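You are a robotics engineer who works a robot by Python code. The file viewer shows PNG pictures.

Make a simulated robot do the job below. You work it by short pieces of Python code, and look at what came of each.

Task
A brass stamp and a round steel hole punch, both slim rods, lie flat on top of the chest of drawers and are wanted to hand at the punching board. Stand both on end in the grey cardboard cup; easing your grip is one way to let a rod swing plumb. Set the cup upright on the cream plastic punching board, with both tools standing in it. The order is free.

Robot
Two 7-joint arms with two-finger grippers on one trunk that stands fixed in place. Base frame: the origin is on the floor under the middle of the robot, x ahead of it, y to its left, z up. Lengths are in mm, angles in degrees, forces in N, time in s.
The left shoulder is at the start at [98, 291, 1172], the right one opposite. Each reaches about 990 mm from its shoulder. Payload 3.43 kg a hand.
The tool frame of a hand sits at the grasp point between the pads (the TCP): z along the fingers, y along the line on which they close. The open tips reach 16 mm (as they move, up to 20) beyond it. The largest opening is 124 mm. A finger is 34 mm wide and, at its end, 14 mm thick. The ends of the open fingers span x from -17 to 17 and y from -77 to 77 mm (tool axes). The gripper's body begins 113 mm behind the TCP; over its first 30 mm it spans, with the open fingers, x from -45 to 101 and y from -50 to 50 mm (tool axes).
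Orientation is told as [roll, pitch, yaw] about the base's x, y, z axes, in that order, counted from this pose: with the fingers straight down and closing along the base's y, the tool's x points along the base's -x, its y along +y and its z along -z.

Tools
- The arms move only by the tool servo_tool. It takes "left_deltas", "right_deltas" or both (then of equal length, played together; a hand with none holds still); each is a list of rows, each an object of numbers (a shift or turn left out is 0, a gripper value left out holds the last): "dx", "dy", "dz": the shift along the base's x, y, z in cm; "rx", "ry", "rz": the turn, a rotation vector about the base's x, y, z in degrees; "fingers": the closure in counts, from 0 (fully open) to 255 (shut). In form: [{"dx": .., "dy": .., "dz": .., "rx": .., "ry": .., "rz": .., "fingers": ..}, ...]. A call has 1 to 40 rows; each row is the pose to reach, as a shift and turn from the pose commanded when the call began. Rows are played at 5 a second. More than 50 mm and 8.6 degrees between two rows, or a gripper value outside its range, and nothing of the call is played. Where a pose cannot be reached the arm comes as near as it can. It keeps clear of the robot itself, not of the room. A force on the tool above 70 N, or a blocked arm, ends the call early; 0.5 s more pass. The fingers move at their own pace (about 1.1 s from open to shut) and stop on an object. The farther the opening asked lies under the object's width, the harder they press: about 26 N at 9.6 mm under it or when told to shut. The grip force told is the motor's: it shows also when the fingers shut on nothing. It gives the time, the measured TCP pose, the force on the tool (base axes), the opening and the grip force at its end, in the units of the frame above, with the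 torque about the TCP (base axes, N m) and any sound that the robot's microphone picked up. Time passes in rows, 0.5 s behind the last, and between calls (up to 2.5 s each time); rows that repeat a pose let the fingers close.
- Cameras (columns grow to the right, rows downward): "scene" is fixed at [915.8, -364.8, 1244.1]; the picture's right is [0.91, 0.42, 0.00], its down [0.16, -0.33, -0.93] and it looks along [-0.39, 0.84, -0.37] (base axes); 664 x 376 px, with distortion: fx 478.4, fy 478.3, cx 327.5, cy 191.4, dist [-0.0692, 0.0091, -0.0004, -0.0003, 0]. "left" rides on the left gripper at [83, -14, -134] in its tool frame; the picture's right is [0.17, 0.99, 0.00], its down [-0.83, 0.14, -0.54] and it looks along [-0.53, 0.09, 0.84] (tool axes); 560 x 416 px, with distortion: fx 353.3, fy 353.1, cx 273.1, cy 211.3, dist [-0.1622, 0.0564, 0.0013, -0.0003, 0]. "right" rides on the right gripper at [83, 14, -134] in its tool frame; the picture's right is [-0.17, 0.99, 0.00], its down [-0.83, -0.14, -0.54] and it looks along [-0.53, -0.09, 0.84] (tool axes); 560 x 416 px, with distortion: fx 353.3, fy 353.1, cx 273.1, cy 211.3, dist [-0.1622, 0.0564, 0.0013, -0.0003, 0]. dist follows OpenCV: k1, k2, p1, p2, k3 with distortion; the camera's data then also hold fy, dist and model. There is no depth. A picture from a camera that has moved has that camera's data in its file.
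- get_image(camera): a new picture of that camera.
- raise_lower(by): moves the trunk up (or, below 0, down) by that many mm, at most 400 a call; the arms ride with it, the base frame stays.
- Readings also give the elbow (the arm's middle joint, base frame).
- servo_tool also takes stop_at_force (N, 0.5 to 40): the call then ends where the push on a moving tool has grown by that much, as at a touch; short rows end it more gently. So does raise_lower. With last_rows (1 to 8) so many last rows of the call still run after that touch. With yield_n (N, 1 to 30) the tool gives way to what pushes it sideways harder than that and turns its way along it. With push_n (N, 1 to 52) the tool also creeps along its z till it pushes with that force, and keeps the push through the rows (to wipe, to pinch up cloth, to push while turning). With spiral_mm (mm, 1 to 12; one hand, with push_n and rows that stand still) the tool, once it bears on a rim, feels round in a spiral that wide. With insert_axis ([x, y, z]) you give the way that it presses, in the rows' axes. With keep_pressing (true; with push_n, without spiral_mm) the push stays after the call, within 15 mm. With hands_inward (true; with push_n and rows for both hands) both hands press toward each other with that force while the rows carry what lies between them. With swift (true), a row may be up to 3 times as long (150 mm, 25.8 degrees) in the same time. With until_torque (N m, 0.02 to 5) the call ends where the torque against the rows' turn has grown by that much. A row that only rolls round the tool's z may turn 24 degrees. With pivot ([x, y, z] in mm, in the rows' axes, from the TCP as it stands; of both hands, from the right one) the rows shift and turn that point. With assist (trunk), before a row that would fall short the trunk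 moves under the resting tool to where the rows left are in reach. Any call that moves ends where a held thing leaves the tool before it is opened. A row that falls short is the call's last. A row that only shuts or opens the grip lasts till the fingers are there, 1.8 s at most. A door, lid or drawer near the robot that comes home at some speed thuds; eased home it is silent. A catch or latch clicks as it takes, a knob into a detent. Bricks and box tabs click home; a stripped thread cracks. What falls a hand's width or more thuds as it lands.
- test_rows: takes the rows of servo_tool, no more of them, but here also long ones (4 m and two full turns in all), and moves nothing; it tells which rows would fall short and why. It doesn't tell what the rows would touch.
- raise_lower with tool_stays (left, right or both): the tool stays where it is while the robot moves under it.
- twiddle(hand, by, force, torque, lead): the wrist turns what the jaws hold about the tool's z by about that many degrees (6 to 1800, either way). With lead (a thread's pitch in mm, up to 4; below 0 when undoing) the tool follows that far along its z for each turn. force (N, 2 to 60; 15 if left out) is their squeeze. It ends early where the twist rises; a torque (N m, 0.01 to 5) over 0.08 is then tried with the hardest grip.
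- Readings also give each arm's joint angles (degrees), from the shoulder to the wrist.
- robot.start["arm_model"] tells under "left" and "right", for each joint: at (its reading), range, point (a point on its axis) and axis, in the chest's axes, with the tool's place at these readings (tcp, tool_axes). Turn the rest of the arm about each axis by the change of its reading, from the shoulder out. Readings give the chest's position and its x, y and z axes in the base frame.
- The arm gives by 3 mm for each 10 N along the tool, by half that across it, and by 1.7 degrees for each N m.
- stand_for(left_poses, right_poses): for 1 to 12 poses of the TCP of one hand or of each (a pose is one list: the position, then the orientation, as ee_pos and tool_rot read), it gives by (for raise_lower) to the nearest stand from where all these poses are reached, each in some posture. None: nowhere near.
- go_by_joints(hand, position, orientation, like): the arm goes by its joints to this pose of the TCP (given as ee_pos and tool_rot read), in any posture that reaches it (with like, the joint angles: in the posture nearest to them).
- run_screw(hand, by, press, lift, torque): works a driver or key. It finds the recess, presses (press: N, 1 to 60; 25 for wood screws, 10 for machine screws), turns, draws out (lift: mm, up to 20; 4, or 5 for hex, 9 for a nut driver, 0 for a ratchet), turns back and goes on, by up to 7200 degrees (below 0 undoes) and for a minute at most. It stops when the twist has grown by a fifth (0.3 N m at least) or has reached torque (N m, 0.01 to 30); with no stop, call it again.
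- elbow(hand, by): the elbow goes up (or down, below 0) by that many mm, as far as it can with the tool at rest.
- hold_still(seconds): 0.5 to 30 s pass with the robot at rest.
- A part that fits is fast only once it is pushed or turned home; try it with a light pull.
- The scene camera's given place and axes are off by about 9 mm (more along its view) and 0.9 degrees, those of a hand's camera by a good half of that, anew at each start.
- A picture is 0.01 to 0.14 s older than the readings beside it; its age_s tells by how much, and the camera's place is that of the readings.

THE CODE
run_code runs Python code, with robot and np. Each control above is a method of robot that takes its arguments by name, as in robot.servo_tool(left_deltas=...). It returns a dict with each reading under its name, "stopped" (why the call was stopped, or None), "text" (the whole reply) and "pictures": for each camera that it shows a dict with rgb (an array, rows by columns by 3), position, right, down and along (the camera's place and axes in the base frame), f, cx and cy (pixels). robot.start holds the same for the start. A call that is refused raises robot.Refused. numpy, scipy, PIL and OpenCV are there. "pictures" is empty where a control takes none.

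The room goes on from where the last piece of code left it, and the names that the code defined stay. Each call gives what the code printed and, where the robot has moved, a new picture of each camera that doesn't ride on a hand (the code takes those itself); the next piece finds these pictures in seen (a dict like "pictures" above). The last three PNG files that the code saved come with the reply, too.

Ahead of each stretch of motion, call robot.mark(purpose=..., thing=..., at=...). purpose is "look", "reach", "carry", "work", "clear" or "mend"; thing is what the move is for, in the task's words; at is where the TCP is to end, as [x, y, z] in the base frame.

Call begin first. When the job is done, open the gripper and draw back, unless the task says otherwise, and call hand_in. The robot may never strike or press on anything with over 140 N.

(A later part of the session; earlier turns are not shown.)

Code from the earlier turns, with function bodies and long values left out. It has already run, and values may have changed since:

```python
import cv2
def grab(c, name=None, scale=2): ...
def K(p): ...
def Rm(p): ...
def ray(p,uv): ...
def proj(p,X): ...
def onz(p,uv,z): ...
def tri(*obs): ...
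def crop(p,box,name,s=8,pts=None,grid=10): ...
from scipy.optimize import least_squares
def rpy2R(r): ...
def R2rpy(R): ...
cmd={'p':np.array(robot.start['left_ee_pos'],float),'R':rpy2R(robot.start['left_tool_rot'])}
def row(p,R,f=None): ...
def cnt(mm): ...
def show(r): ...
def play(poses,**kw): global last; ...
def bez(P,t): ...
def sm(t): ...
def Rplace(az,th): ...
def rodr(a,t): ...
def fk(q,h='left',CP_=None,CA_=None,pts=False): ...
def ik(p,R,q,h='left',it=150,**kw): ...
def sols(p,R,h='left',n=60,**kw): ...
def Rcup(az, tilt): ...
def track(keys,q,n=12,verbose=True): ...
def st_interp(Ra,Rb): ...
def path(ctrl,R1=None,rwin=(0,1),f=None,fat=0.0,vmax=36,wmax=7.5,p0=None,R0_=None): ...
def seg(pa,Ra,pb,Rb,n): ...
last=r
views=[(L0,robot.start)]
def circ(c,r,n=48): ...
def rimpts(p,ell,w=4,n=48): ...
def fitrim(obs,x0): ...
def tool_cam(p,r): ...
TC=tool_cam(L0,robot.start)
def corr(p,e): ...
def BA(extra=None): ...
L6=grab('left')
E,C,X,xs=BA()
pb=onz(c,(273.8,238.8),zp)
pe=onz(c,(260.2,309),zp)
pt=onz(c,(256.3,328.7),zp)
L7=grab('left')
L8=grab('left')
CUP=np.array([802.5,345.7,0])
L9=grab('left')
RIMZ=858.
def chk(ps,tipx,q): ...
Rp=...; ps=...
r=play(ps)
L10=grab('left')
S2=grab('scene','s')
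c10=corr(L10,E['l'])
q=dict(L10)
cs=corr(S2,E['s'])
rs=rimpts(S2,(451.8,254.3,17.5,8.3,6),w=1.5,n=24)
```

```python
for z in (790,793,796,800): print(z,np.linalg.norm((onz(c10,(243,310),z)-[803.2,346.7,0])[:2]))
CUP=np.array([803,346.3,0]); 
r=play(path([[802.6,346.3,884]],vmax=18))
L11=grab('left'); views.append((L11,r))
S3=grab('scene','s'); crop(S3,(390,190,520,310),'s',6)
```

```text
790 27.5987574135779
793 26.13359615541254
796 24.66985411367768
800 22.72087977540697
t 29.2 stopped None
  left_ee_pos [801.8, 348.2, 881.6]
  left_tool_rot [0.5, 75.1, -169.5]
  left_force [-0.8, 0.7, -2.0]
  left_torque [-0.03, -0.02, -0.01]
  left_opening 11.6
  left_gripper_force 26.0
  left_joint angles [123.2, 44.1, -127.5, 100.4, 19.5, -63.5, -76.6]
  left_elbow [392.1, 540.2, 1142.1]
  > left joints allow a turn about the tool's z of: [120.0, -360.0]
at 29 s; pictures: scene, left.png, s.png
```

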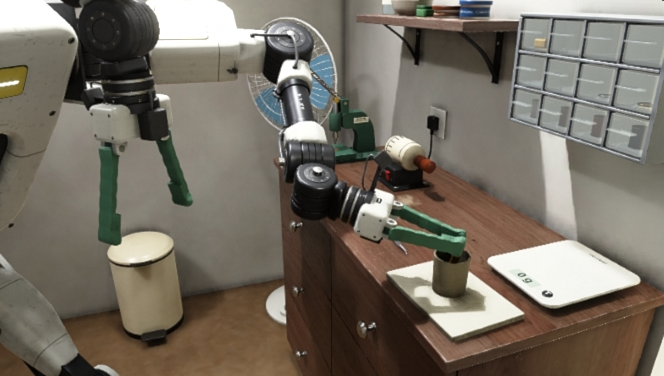

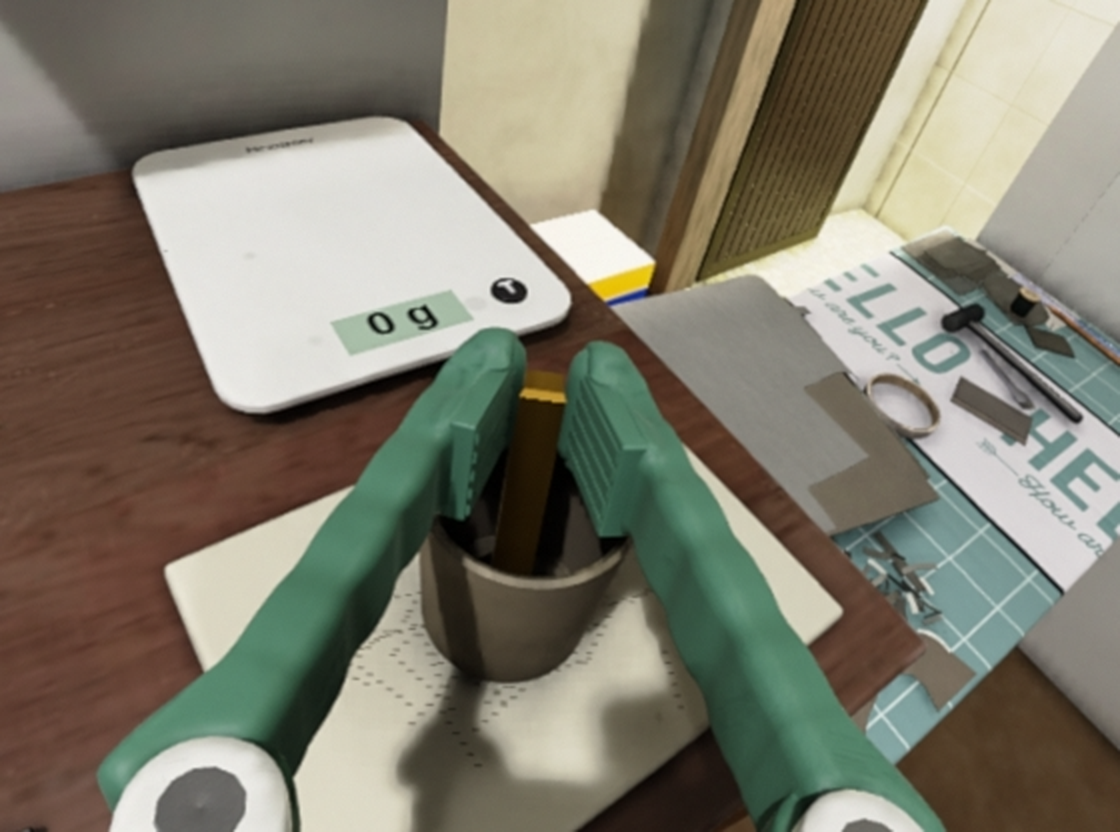

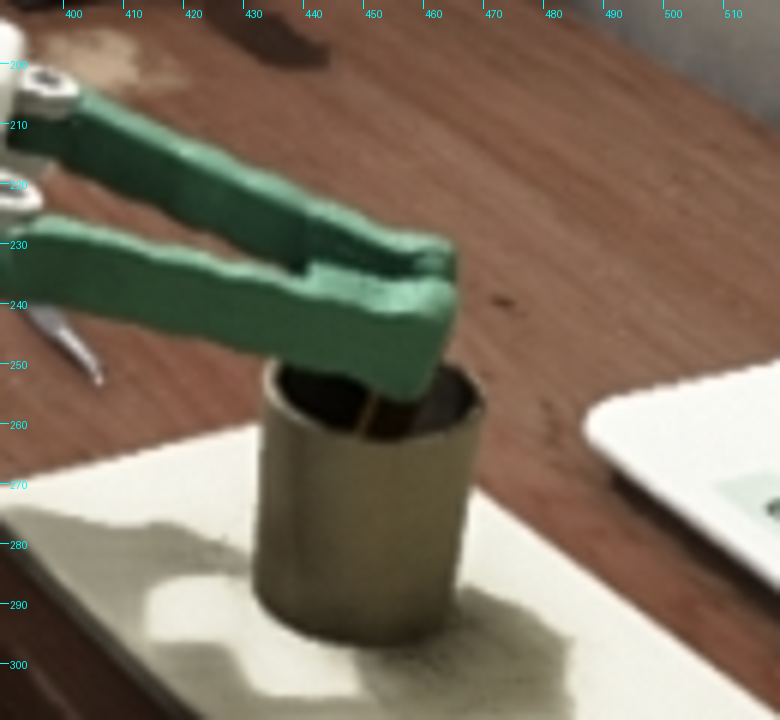

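```python
p=cmd['p'].copy()+[0,-1.2,0]
r=play([(p-[0,0,d],Rp,None) for d in (2,4,5.5,7,8.5,10,11,12,13,14,15)],stop_at_force=3)
L12=grab('left'); S3=grab('scene','s'); crop(S3,(390,190,520,310),'s',6)
```

```text
t 31.2 stopped stopped in row 8 (left hand): the force on the tool changed by as much as was asked; the commanded pose now lies on the row's line, as far along as the tool got
  left_ee_pos [801.1, 344.9, 876.0]
  left_tool_rot [0.5, 75.2, -169.5]
  left_force [0.1, -0.8, 0.9]
  left_torque [-0.01, -0.02, 0.03]
  left_opening 11.6
  left_gripper_force 25.7
  left_joint angles [120.5, 44.1, -125.4, 99.6, 22.3, -63.3, -80.2]
  left_elbow [390.0, 538.3, 1130.1]
  > left joints allow a turn about the tool's z of: [120.0, -360.0]
  > stopped in row 8 (left hand): the force on the tool changed by as much as was asked; the commanded pose now lies on the row's line, as far along as the tool got
at 31 s; pictures: scene, left.png, s.png
```

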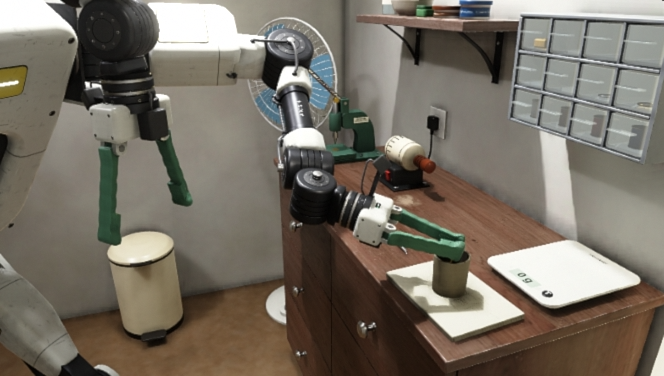

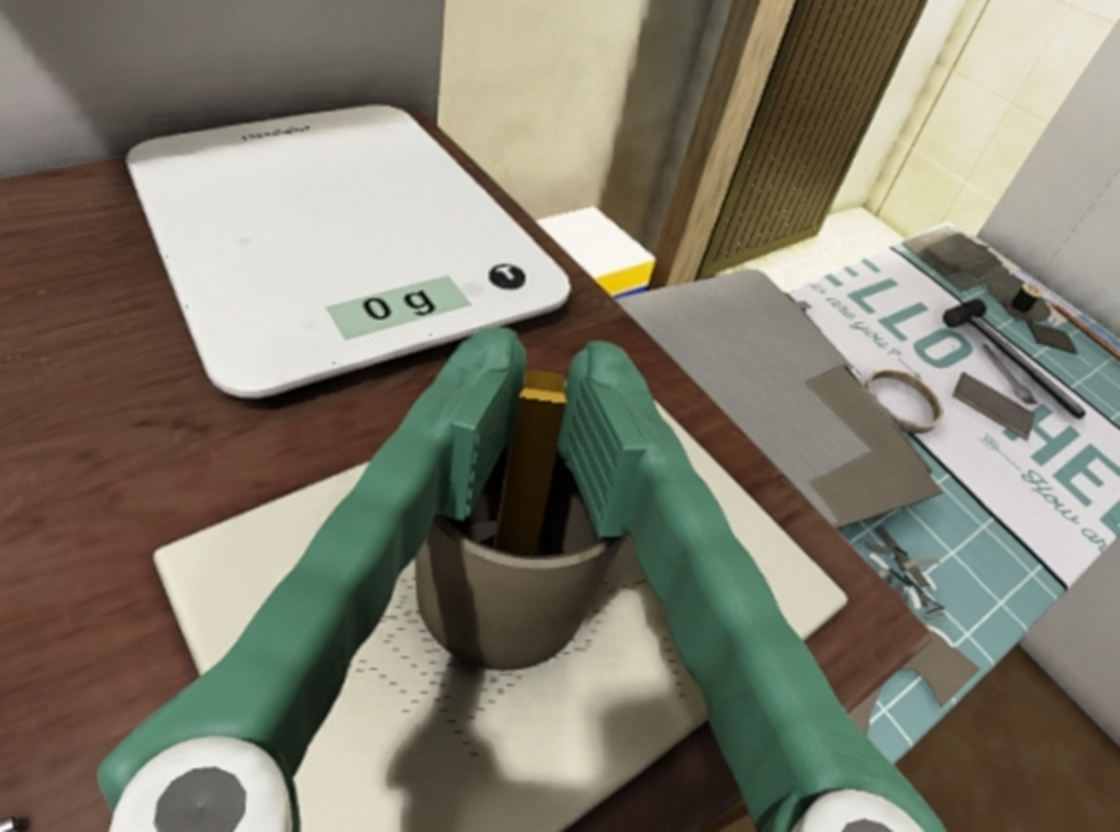

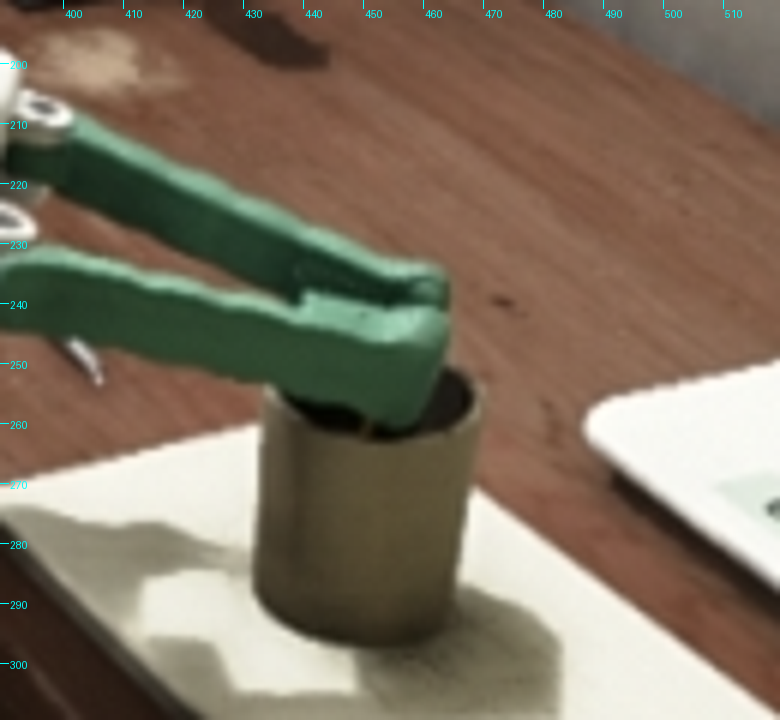

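```python
robot.mark(purpose='clear',thing='brass stamp',at=[790,343,900])
cmd['p']=np.array([802.6,345.1,876.0]); cmd['R']=Rp
p=cmd['p'].copy()
r=play([(p+[0,0,2.5],Rp,cnt(20))]*2)
L13=grab('left'); S3=grab('scene','s'); crop(S3,(390,190,520,310),'s',6)
```

```text
t 31.9 stopped None
  left_ee_pos [801.1, 345.1, 876.9]
  left_tool_rot [0.2, 75.1, -169.7]
  left_force [0.4, 0.2, -0.4]
  left_torque [0.0, 0.01, 0.02]
  left_opening 20.2
  left_gripper_force 0.0
  left_joint angles [120.6, 44.3, -125.1, 99.9, 21.8, -63.3, -80.2]
  left_elbow [388.8, 542.6, 1128.8]
  > left joints allow a turn about the tool's z of: [120.0, -360.0]
at 32 s; pictures: scene, left.png, s.png
```

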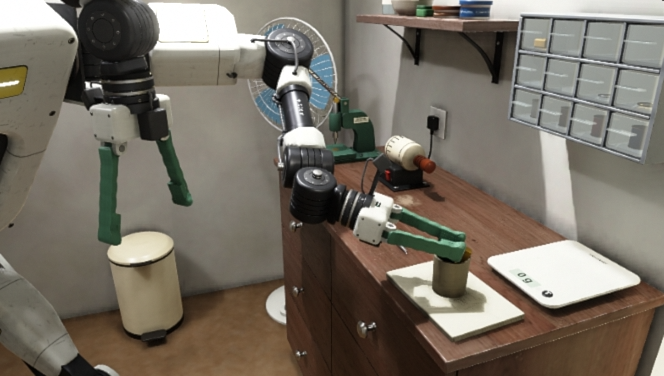

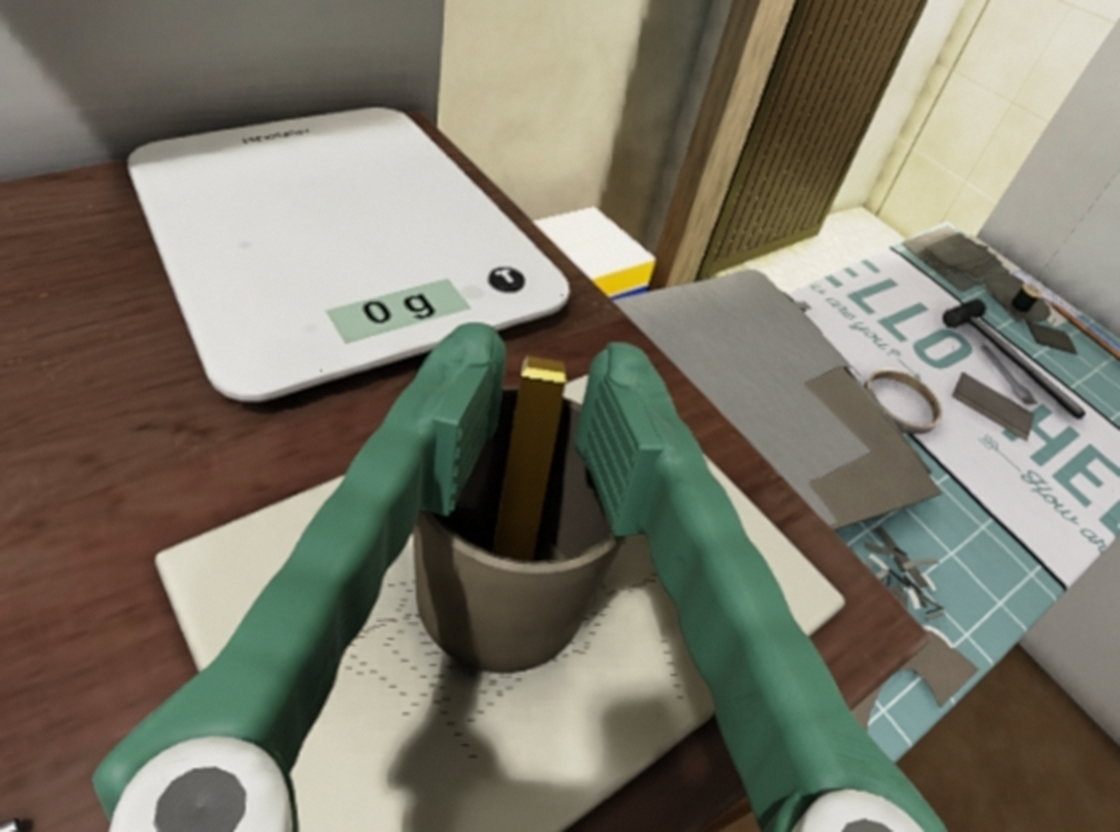

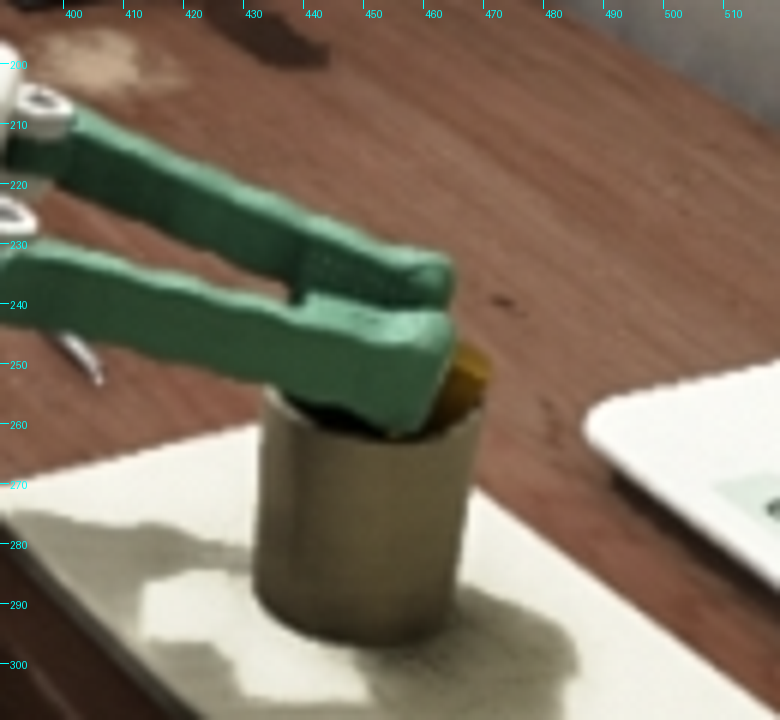

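```python
up=(pt-pb); up/=np.linalg.norm(up); g2=pb+5*up
Rg2=rpy2R([0,0,np.degrees(np.arctan2(up[1],up[0]))])
ps=path([cmd['p']+[0,0,95],[g2[0]+25,g2[1]-25,915],[g2[0],g2[1],835]],Rg2,rwin=(0,1),f=cnt(32),fat=0.2,wmax=7.8)
print(len(ps),robot.test_rows(left_deltas=[row(*q) for q in ps])['text'])
FP=np.array([[x,y*s,z] for x in(-17,17) for s in(-1,1) for y,z in((10,20),(25,20),(35,-25),(50,-113))])
for p,R,f in ps[:9]:
    W=p+FP@R.T; i=W[:,2].argmin(); print(p,'low',W[i],round(np.linalg.norm((W[i]-CUP)[:2])))
```

```text
23 every row is in reach
[802.5 345.2 883.2] low [812.3 371.7 860.5] 27
[801.3 346.4 893. ] low [809.8 371.4 868.1] 26
[797.1 350.8 905.8] low [803.6 373.2 878.1] 27
[790.1 358.1 915.8] low [794.4 377.7 885.6] 33
[781.4 367.2 922.3] low [783.4 383.8 890.2] 42
[771.8 377.1 925.9] low [771.5 390.6 892.3] 54
[762.  387.3 927.5] low [759.4 397.5 892.8] 67
[752.2 397.5 927.4] low [747.4 404.3 892.1] 80
[742.3 407.7 926.1] low [735.5 411.1 890.6] 94
at 32 s; pictures: scene
```

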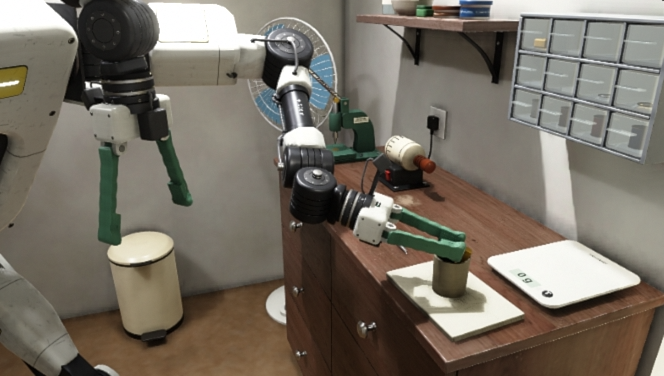

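```python
ps=path([cmd['p']+[0,0,95],[g2[0]+25,g2[1]-25,915],[g2[0],g2[1],835]],Rg2,rwin=(0.03,1),f=cnt(32),fat=0.2,wmax=7.8)
t=robot.test_rows(left_deltas=[row(*q) for q in ps])['text']; print(len(ps),t)
if t.startswith('every'):
    robot.mark(purpose='reach',thing='steel hole punch',at=[float(g2[0]),float(g2[1]),799])
    r=play(ps)
    L14=grab('left'); views.append((L14,r))
    crop(L14,(225,140,315,300),'b',6,pts=proj(corr(L14,E['l']),[pb,pe,pt]))
    S4=grab('scene','s'); crop(S4,(410,220,500,310),'s',8)
```

```text
23 every row is in reach
t 36.9 stopped None
  left_ee_pos [635.0, 518.3, 834.5]
  left_tool_rot [0.1, 0.0, -46.3]
  left_force [0.0, 0.3, -0.9]
  left_torque [-0.02, 0.04, 0.04]
  left_opening 32.4
  left_gripper_force 0.1
  left_joint angles [138.3, 49.8, -118.7, 74.3, -74.7, 13.3, 67.8]
  left_elbow [364.3, 567.4, 1219.4]
  > left joints allow a turn about the tool's z of: [250.0, -100.0]
at 37 s; pictures: scene, left.png, b.png, s.png
```

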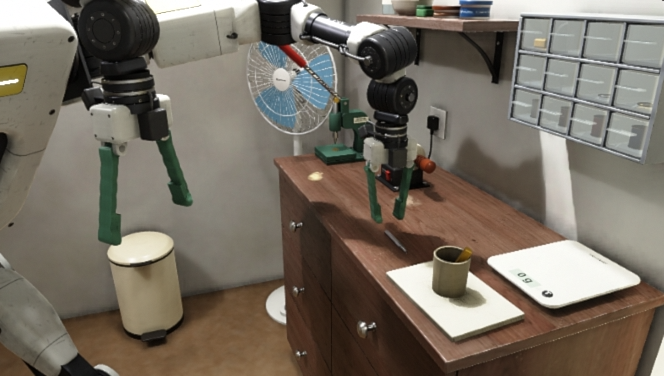

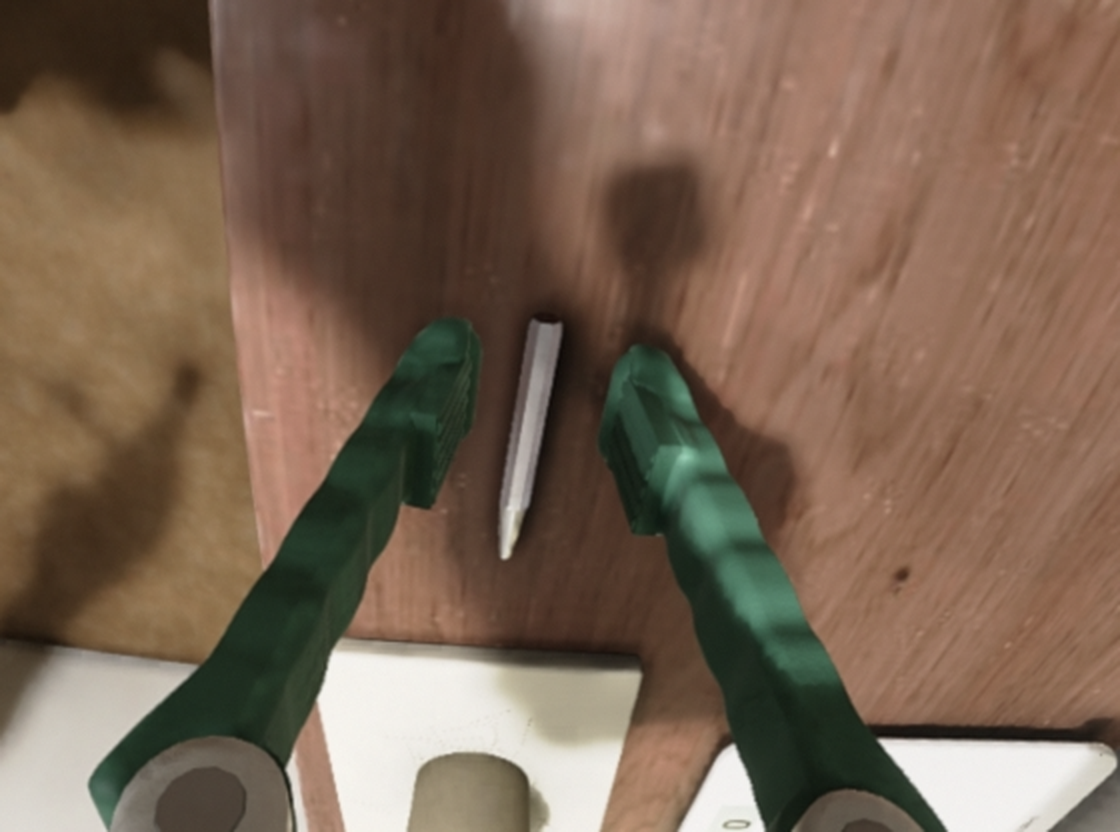

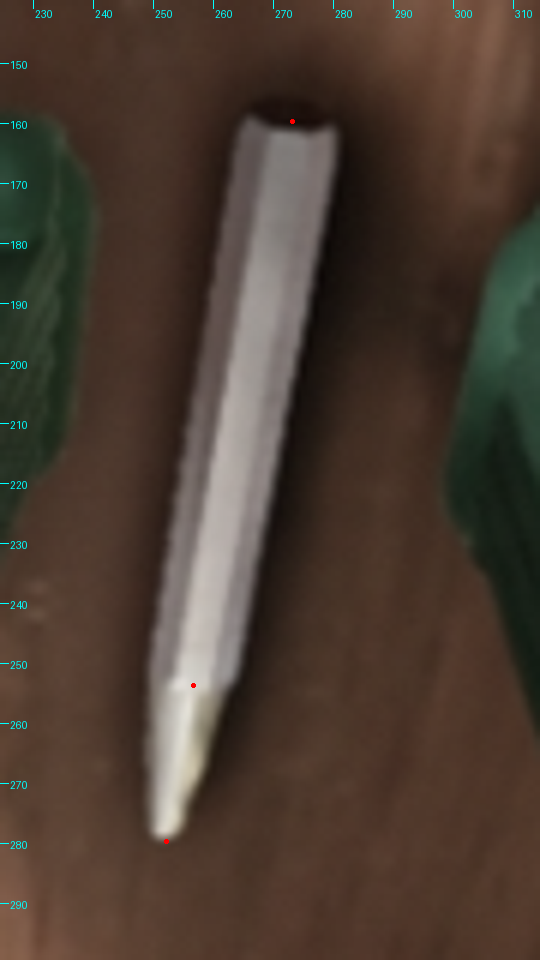

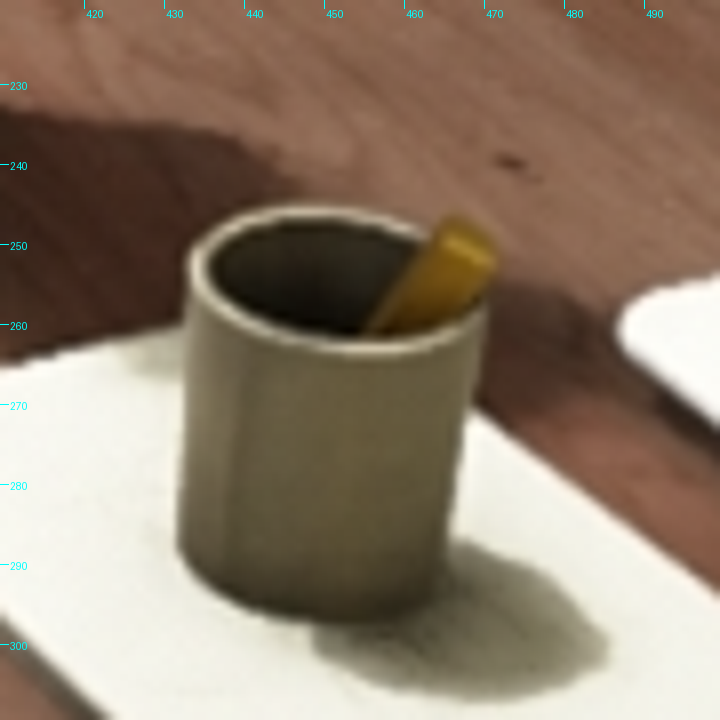

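```python
g2=pb+6*up
r=play([([g2[0],g2[1],z],Rg2,cnt(24)) for z in (829,817,807,802,800,799.3)])
if r['stopped'] is None and r['left_ee_pos'][2]<800.2 and abs(r['left_force'][2])<8:
    r=play([(cmd['p'],Rg2,255)])
L15=grab('left'); views.append((L15,r))
```

```text
t 38.5 stopped None
  left_ee_pos [636.4, 518.5, 797.8]
  left_tool_rot [0.1, 0.1, -46.3]
  left_force [-0.4, 0.3, 0.1]
  left_torque [0.0, -0.02, 0.0]
  left_opening 24.6
  left_gripper_force 0.0
  left_joint angles [133.9, 49.1, -118.3, 72.6, -71.4, 12.0, 67.6]
  left_elbow [369.2, 564.2, 1203.8]
  > left joints allow a turn about the tool's z of: [250.0, -110.0]
t 39.3 stopped None
  left_ee_pos [635.6, 518.5, 800.8]
  left_tool_rot [0.1, 0.0, -46.3]
  left_force [0.8, 0.5, 3.0]
  left_torque [-0.03, -0.01, 0.04]
  left_opening 6.6
  left_gripper_force 25.3
  left_joint angles [134.0, 49.1, -118.3, 72.6, -71.4, 12.0, 67.6]
  left_elbow [367.9, 565.5, 1201.7]
  > left joints allow a turn about the tool's z of: [250.0, -110.0]
at 39 s; pictures: scene, left.png
```

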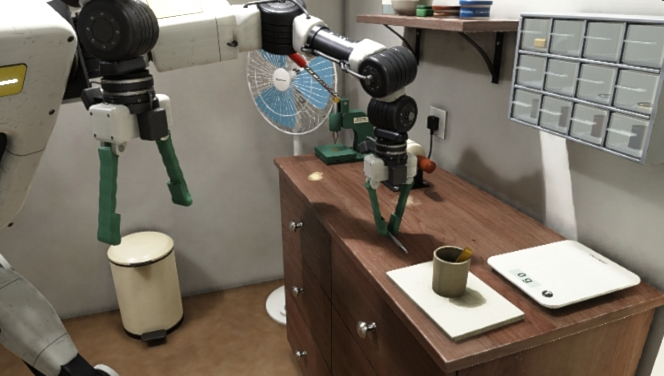

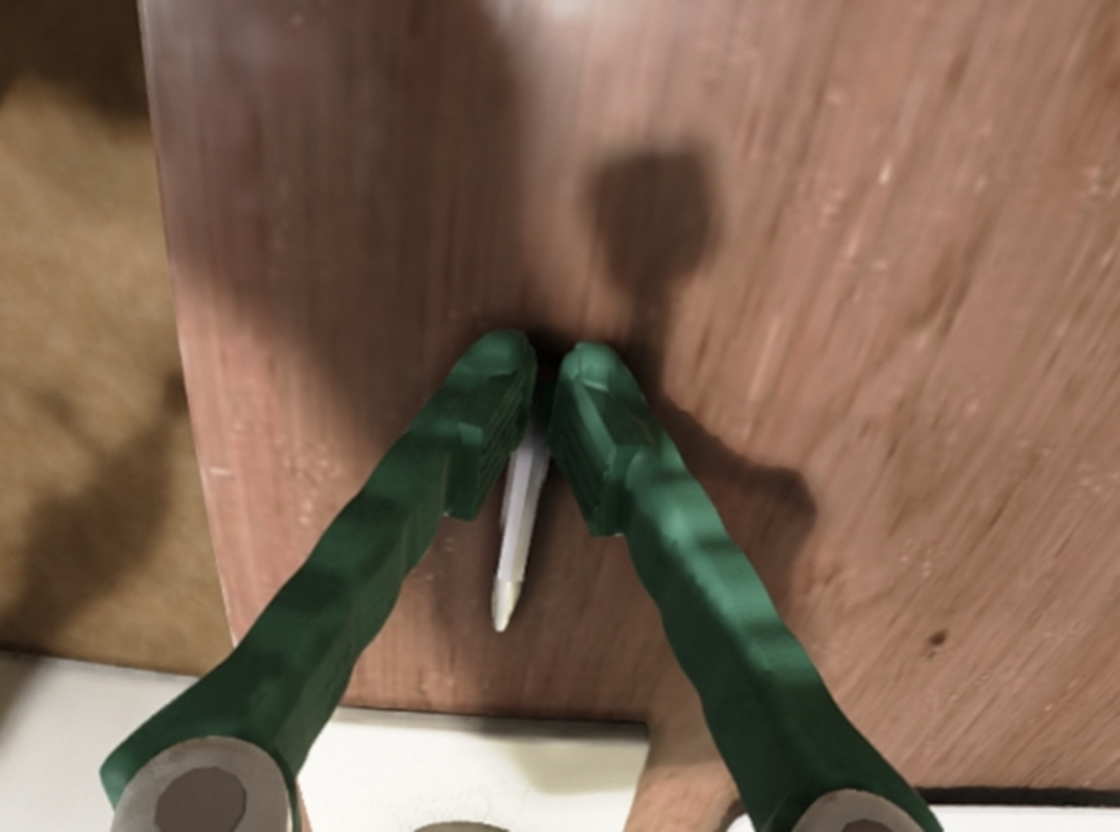

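```python
q=dict(L15); q['rgb']=(255*(L15['rgb']/255.)**0.5).astype(np.uint8)
crop(q,(215,160,325,325),'a',6)
S5=grab('scene','s'); crop(S5,(360,205,420,262),'s',14)
# camera height from wood texture, against the view L14
def rel(pa,pb_,z=777.8):
    sift=cv2.SIFT_create(contrastThreshold=0.005); cl=cv2.createCLAHE(3,(6,6))
    out=[]
    for p in (pa,pb_):
        im=p['rgb'].astype(int); m=((im[...,0]>im[...,1]+8)).astype(np.uint8); m[:,:150]=0; m=cv2.erode(m,np.ones((11,11),np.uint8))
        out.append(sift.detectAndCompute(cl.apply(cv2.cvtColor(p['rgb'],cv2.COLOR_RGB2GRAY)),m))
    ms=[m for m,n in cv2.BFMatcher().knnMatch(out[0][1],out[1][1],k=2) if m.distance<0.8*n.distance]
    ca,cb=corr(pa,E['l']),corr(pb_,E['l'])
    W=np.array([onz(ca,out[0][0][m.queryIdx].pt,z) for m in ms]); U=np.array([out[1][0][m.trainIdx].pt for m in ms])
    k=np.linalg.norm(proj(cb,W)-U,axis=1)<9; W,U=W[k],U[k]
    def res(e):
        c=dict(cb); c['position']=cb['position']+e[:3]; return np.r_[(proj(corr(c,np.r_[0,0,0,e[3:]]),W)-U).ravel()/0.5,e[3:]/0.1]
    s=least_squares(res,np.zeros(6),loss='cauchy'); return len(W),np.round(s.x,2).tolist()
for nm,p,z in (('L7 touch',L7,799.6),('L8 stamp grip',L8,798.8),('L9',L9,827.6),('L14',L14,834.5),('L15',L15,800.8)):
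    n,e=rel(L6,p); print(nm,'reading',z,'from picture',round(p['position'][2]+e[2]-134.3,1),n,e)
print(L6['position'][2]-134.3)
```

```text
L7 touch reading 799.6 from picture 799.4 590 [0.13, -1.08, -0.71, 0.07, 0.06, 0.09]
L8 stamp grip reading 798.8 from picture 799.4 591 [-0.29, -0.95, -0.31, 0.05, 0.12, -0.03]
L9 reading 827.6 from picture 828.9 964 [0.65, -0.43, -1.05, 0.01, 0.1, 0.0]
L14 reading 834.5 from picture 835.0 269 [0.38, 0.5, -0.01, 0.15, 0.12, -0.08]
L15 reading 800.8 from picture 800.1 217 [1.3, -0.84, -0.26, 0.0, 0.03, 0.04]
839.7
at 39 s; pictures: a.png, s.png
```

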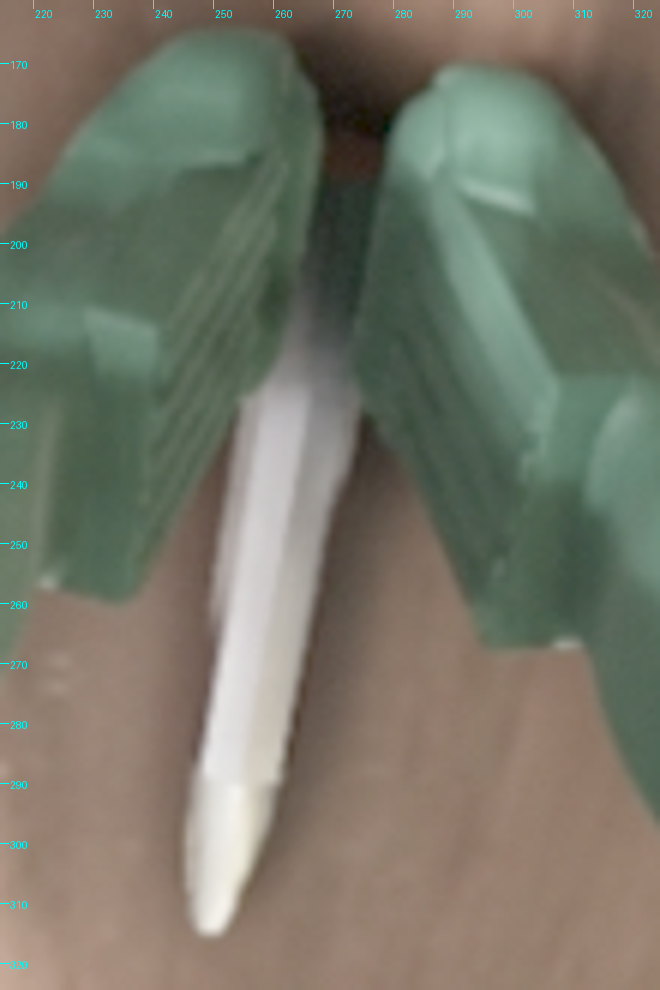

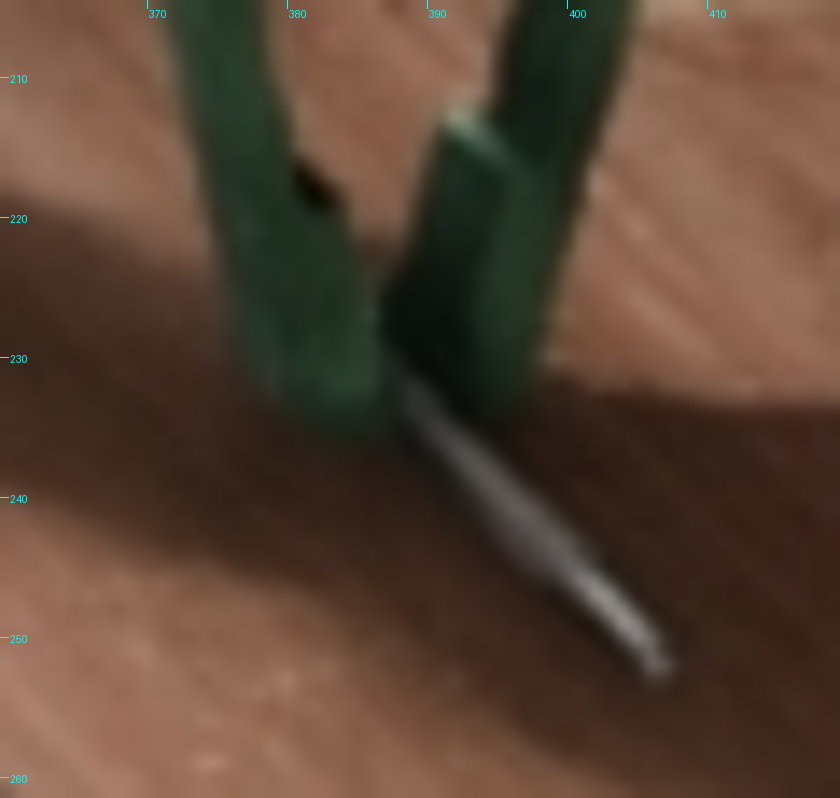

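```python
robot.mark(purpose='mend',thing='steel hole punch',at=[float(g2[0]),float(g2[1]),797])
p=cmd['p'].copy()
r=play([(p,Rg2,cnt(15)),(p,Rg2,None),(p-[0,0,1.5],Rg2,None),(p-[0,0,2.7],Rg2,None)])
L16=grab('left'); n,e=rel(L6,L16); print('z from picture',L16['position'][2]+e[2]-134.3)
q=dict(L16); q['rgb']=(255*(L16['rgb']/255.)**0.5).astype(np.uint8); crop(q,(215,160,325,325),'a',6)
```

```text
t 40.6 stopped None
  left_ee_pos [635.6, 516.8, 797.4]
  left_tool_rot [0.1, 0.0, -46.3]
  left_force [0.2, 0.7, 2.1]
  left_torque [-0.06, 0.04, -0.01]
  left_opening 14.7
  left_gripper_force 0.0
  left_joint angles [133.7, 49.1, -118.2, 72.6, -71.2, 11.9, 67.6]
  left_elbow [372.5, 563.4, 1199.3]
  > left joints allow a turn about the tool's z of: [250.0, -110.0]
z from picture 797.5699999999999
at 41 s; pictures: scene, left.png, a.png
```

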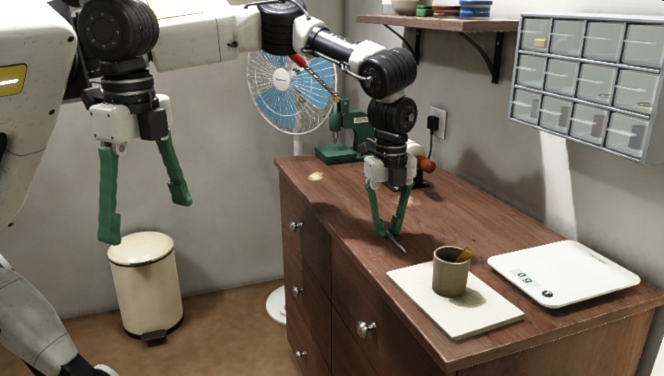

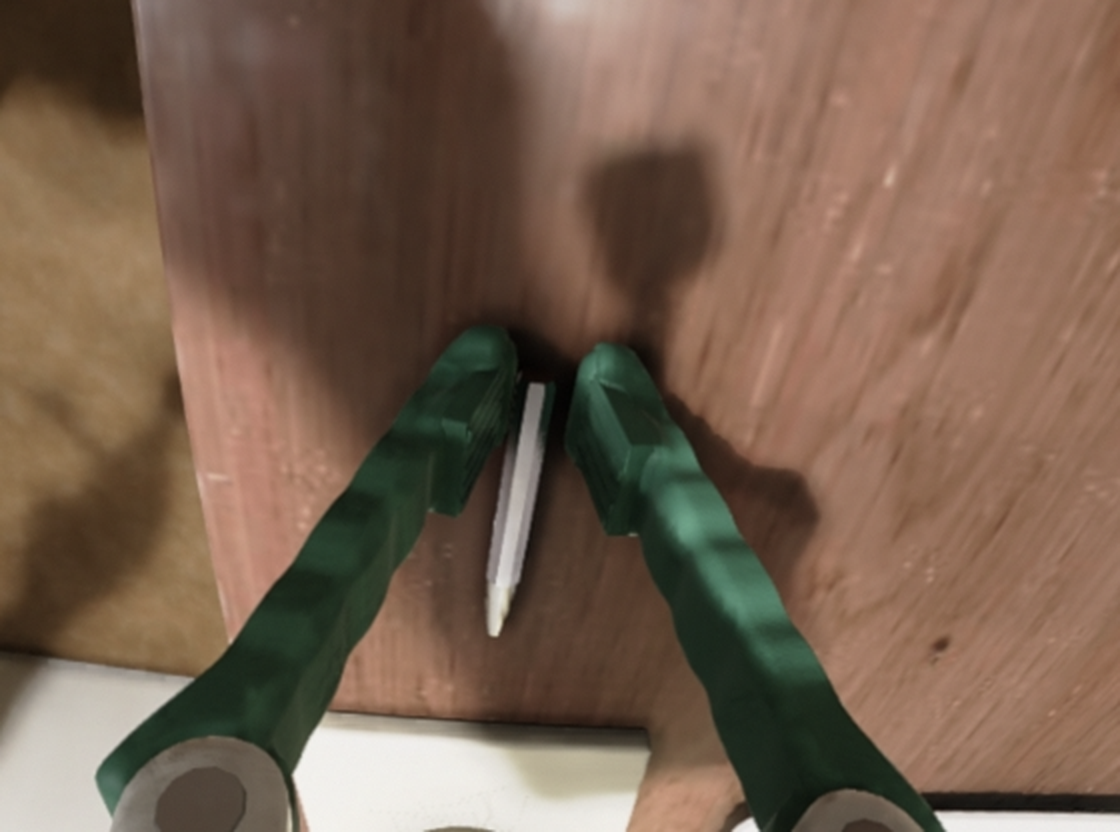

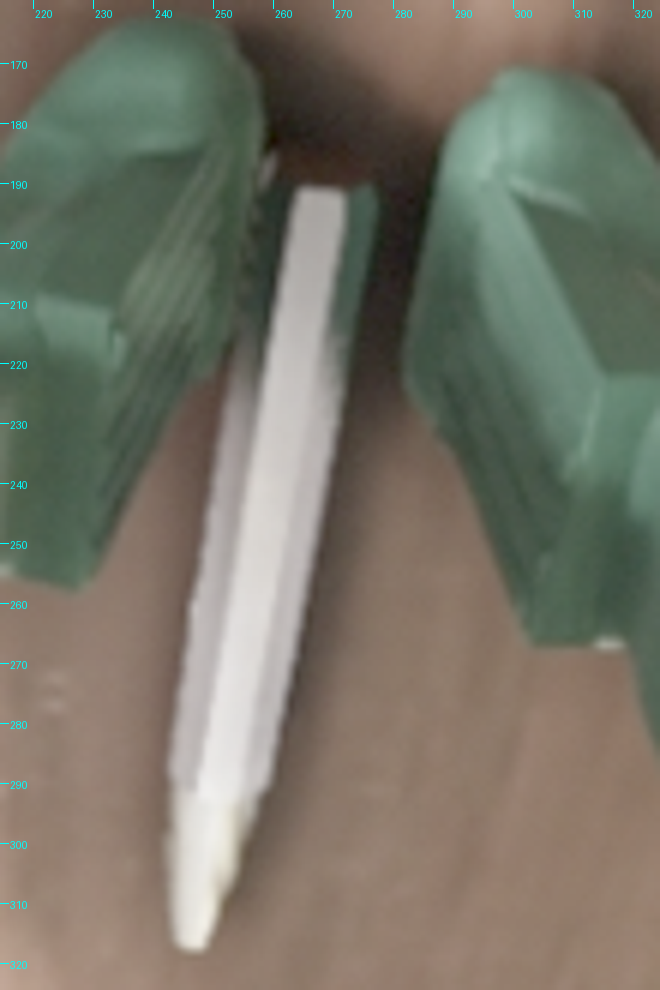

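```python
p=cmd['p']-1.8*Rg2[:,1]-[0,0,0.6]
r=play([(p,Rg2,None),(p,Rg2,255),(p,Rg2,255)])
L17=grab('left'); n,e=rel(L6,L17); print('z from picture',L17['position'][2]+e[2]-134.3)
q=dict(L17); q['rgb']=(255*(L17['rgb']/255.)**0.5).astype(np.uint8); crop(q,(215,160,325,325),'a',6)
```

```text
t 41.7 stopped None
  left_ee_pos [635.0, 517.2, 797.8]
  left_tool_rot [0.4, -0.1, -46.4]
  left_force [1.5, 1.4, 5.8]
  left_torque [0.01, 0.03, -0.01]
  left_opening 8.9
  left_gripper_force 25.9
  left_joint angles [133.8, 49.5, -118.0, 73.6, -71.2, 11.3, 68.2]
  left_elbow [368.6, 566.3, 1201.9]
  > left joints allow a turn about the tool's z of: [250.0, -110.0]
z from picture 797.8299999999999
at 42 s; pictures: scene, left.png, a.png
```

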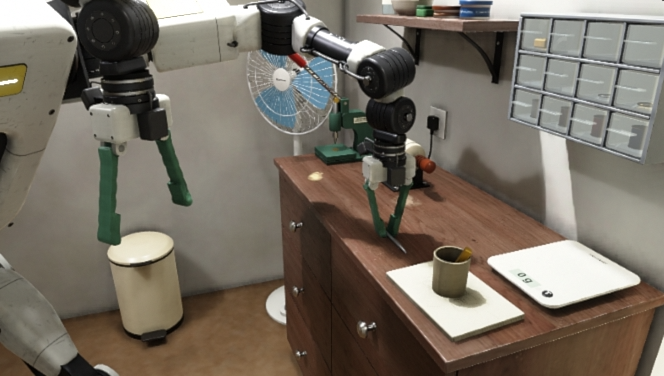

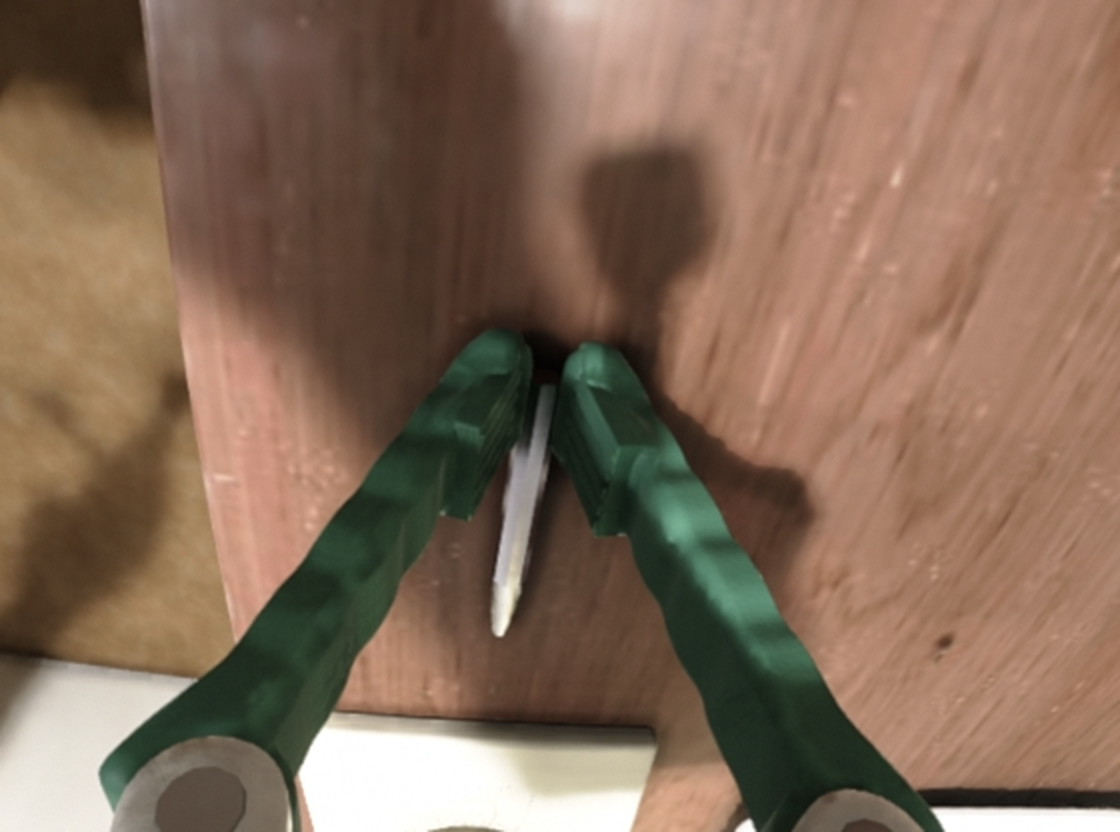

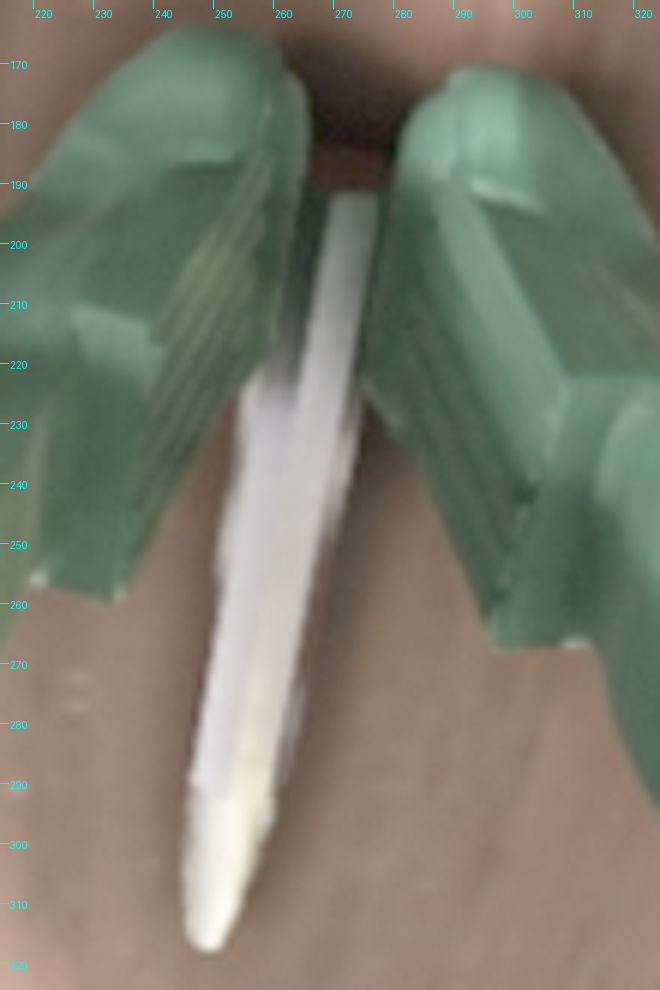

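```python
robot.mark(purpose='carry',thing='steel hole punch',at=[795,358,888])
p=cmd['p'].copy()
r=play([(p+[0,0,d],Rg2,None) for d in (3,9,16,22)])
L18=grab('left')
q=dict(L18); q['rgb']=(255*(L18['rgb']/255.)**0.5).astype(np.uint8); crop(q,(215,160,325,325),'a',6)
```

```text
t 43.1 stopped stopped in row 4 (left hand): the held thing left the tool; the commanded pose is now the measured one
  left_ee_pos [634.1, 516.2, 817.7]
  left_tool_rot [0.3, -0.1, -46.3]
  left_force [0.6, 0.9, 0.8]
  left_torque [-0.03, 0.01, 0.01]
  left_opening 0.1
  left_gripper_force 24.5
  left_joint angles [135.7, 49.9, -117.3, 74.2, -73.6, 11.8, 68.0]
  left_elbow [364.9, 566.4, 1209.3]
  > left joints allow a turn about the tool's z of: [250.0, -110.0]
  > stopped in row 4 (left hand): the held thing left the tool; the commanded pose is now the measured one
at 43 s; pictures: scene, left.png, a.png
```

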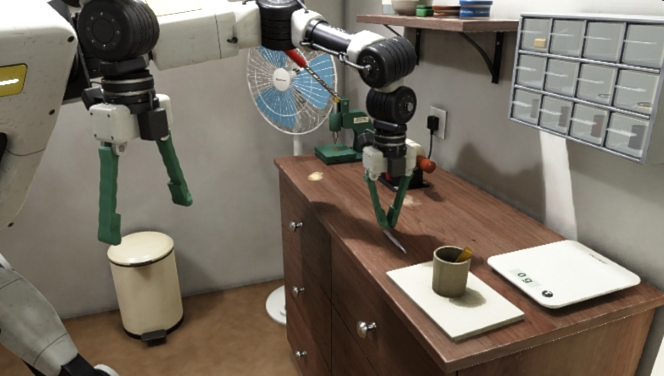

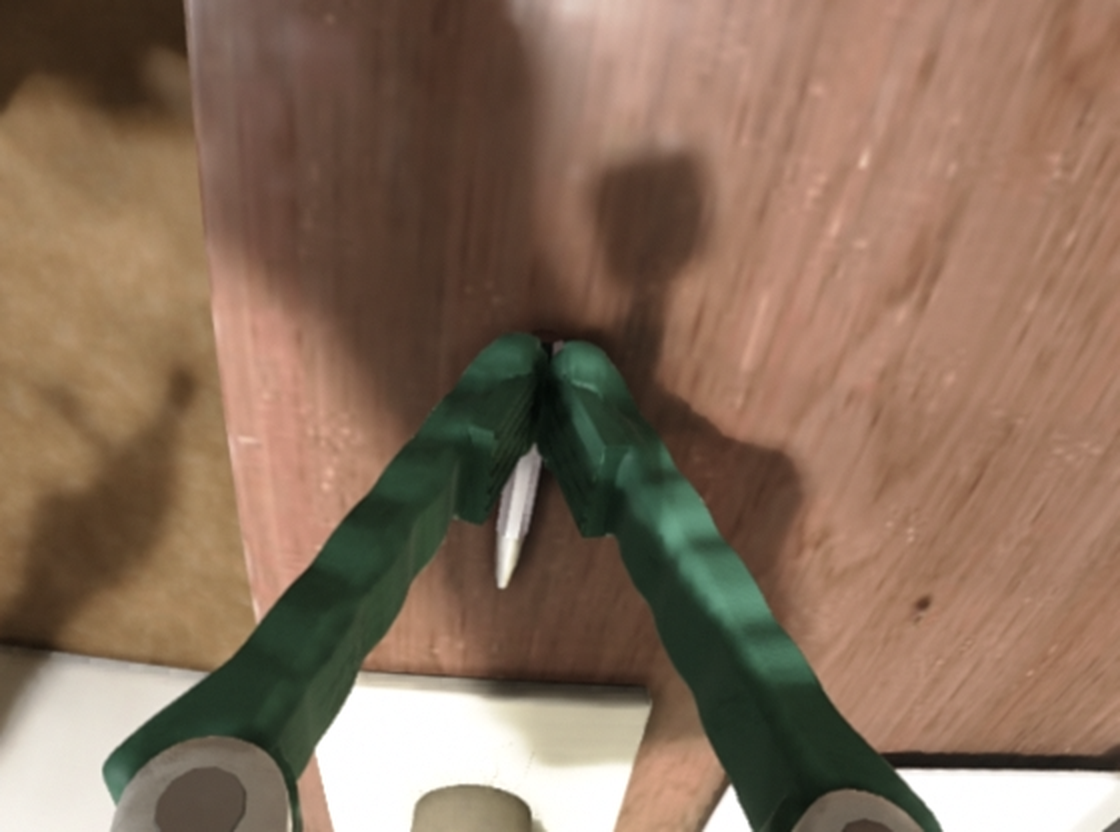

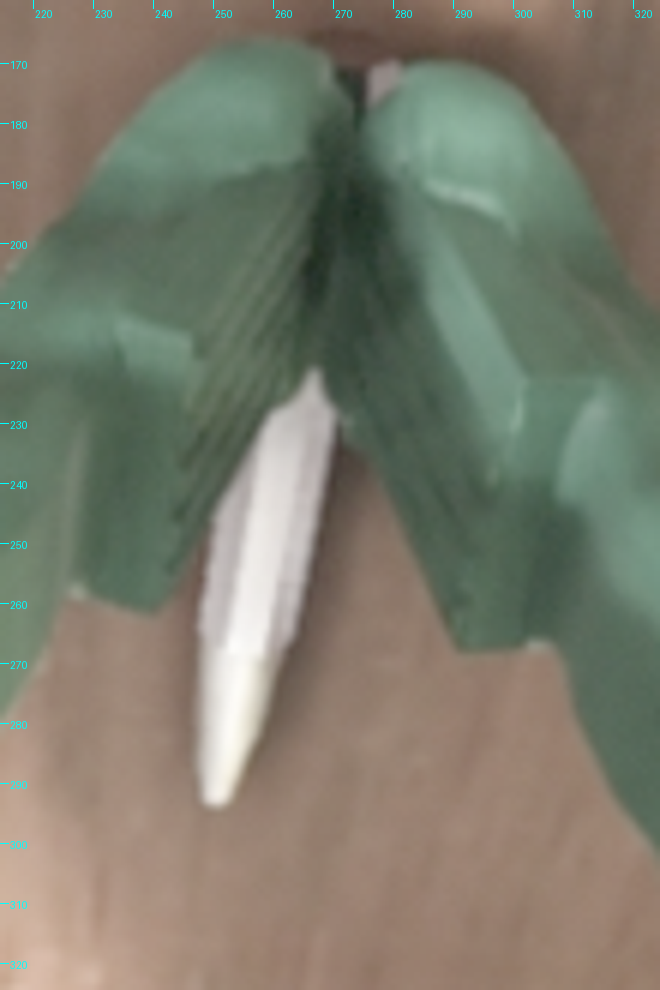

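```python
T=corr(TC,E['l'])
print('gripped ref',onz(T,(270.3,200),14.2),onz(T,(249,317),14.2))
print('L16',onz(T,(266.1,200),14.2),onz(T,(246,317),14.2))
n,e=rel(L6,L18); z18=L18['position'][2]+e[2]-134.3; print(z18,n,e)
zz=14.2+z18-797.7
print('L18',onz(T,(259.5,240),zz),onz(T,(255,266),zz),onz(T,(250.7,293),zz))
print('L14',onz(T,(272.3,162),14.2+37.3),onz(T,(257,250),51.5),onz(T,(252.2,278.5),51.5))
for nm,p in (('L14',L14),('L15',L15),('L16',L16),('L17',L17),('L18',L18)):
    n,e=rel(L14,p); c=corr(p,E['l']); c['position']=c['position']+e[:3]; c=corr(c,np.r_[0,0,0,e[3:]])
    Rw=Rm(c).T@Rm(T); tw=c['position']-Rw@T['position']; tipc=tw+Rw@[0,0,14]
    print(nm,'tcp',tw,'tip v',round((tipc-g2)@Rg2[:,1],2),'u',round((tipc-g2)@up,2),R2rpy(Rw))
```

```text
gripped ref [-0.5 -0.  14.2] [-91.7   0.1  14.2]
L16 [-0.9 -2.2 14.2] [-92.   -1.8  14.2]
817.8399999999999 249 [0.76, 0.14, 0.64, 0.14, -0.02, -0.06]
L18 [-42.5  -0.3  34.3] [-64.4  -0.2  34.3] [-90.    0.1  34.3]
L14 [ 3.4  0.4 51.5] [-64.7   0.6  51.5] [-92.4   0.7  51.5]
L14 tcp [634.  518.3 835. ] tip v -0.81 u -1.29 [  0.1   0.  -46.3]
L15 tcp [635.7 517.8 799.9] tip v 0.07 u 0.24 [  0.1  -0.  -46.3]
L16 tcp [635.6 517.8 797.4] tip v 0.01 u 0.13 [  0.    0.  -46.2]
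L17 tcp [634.1 516.2 797.8] tip v -2.14 u 0.26 [  0.3  -0.  -46.3]
L18 tcp [633.8 516.3 817.6] tip v -2.31 u -0.03 [  0.2  -0.  -46.2]
at 43 s; pictures: none, as the robot has not moved
```

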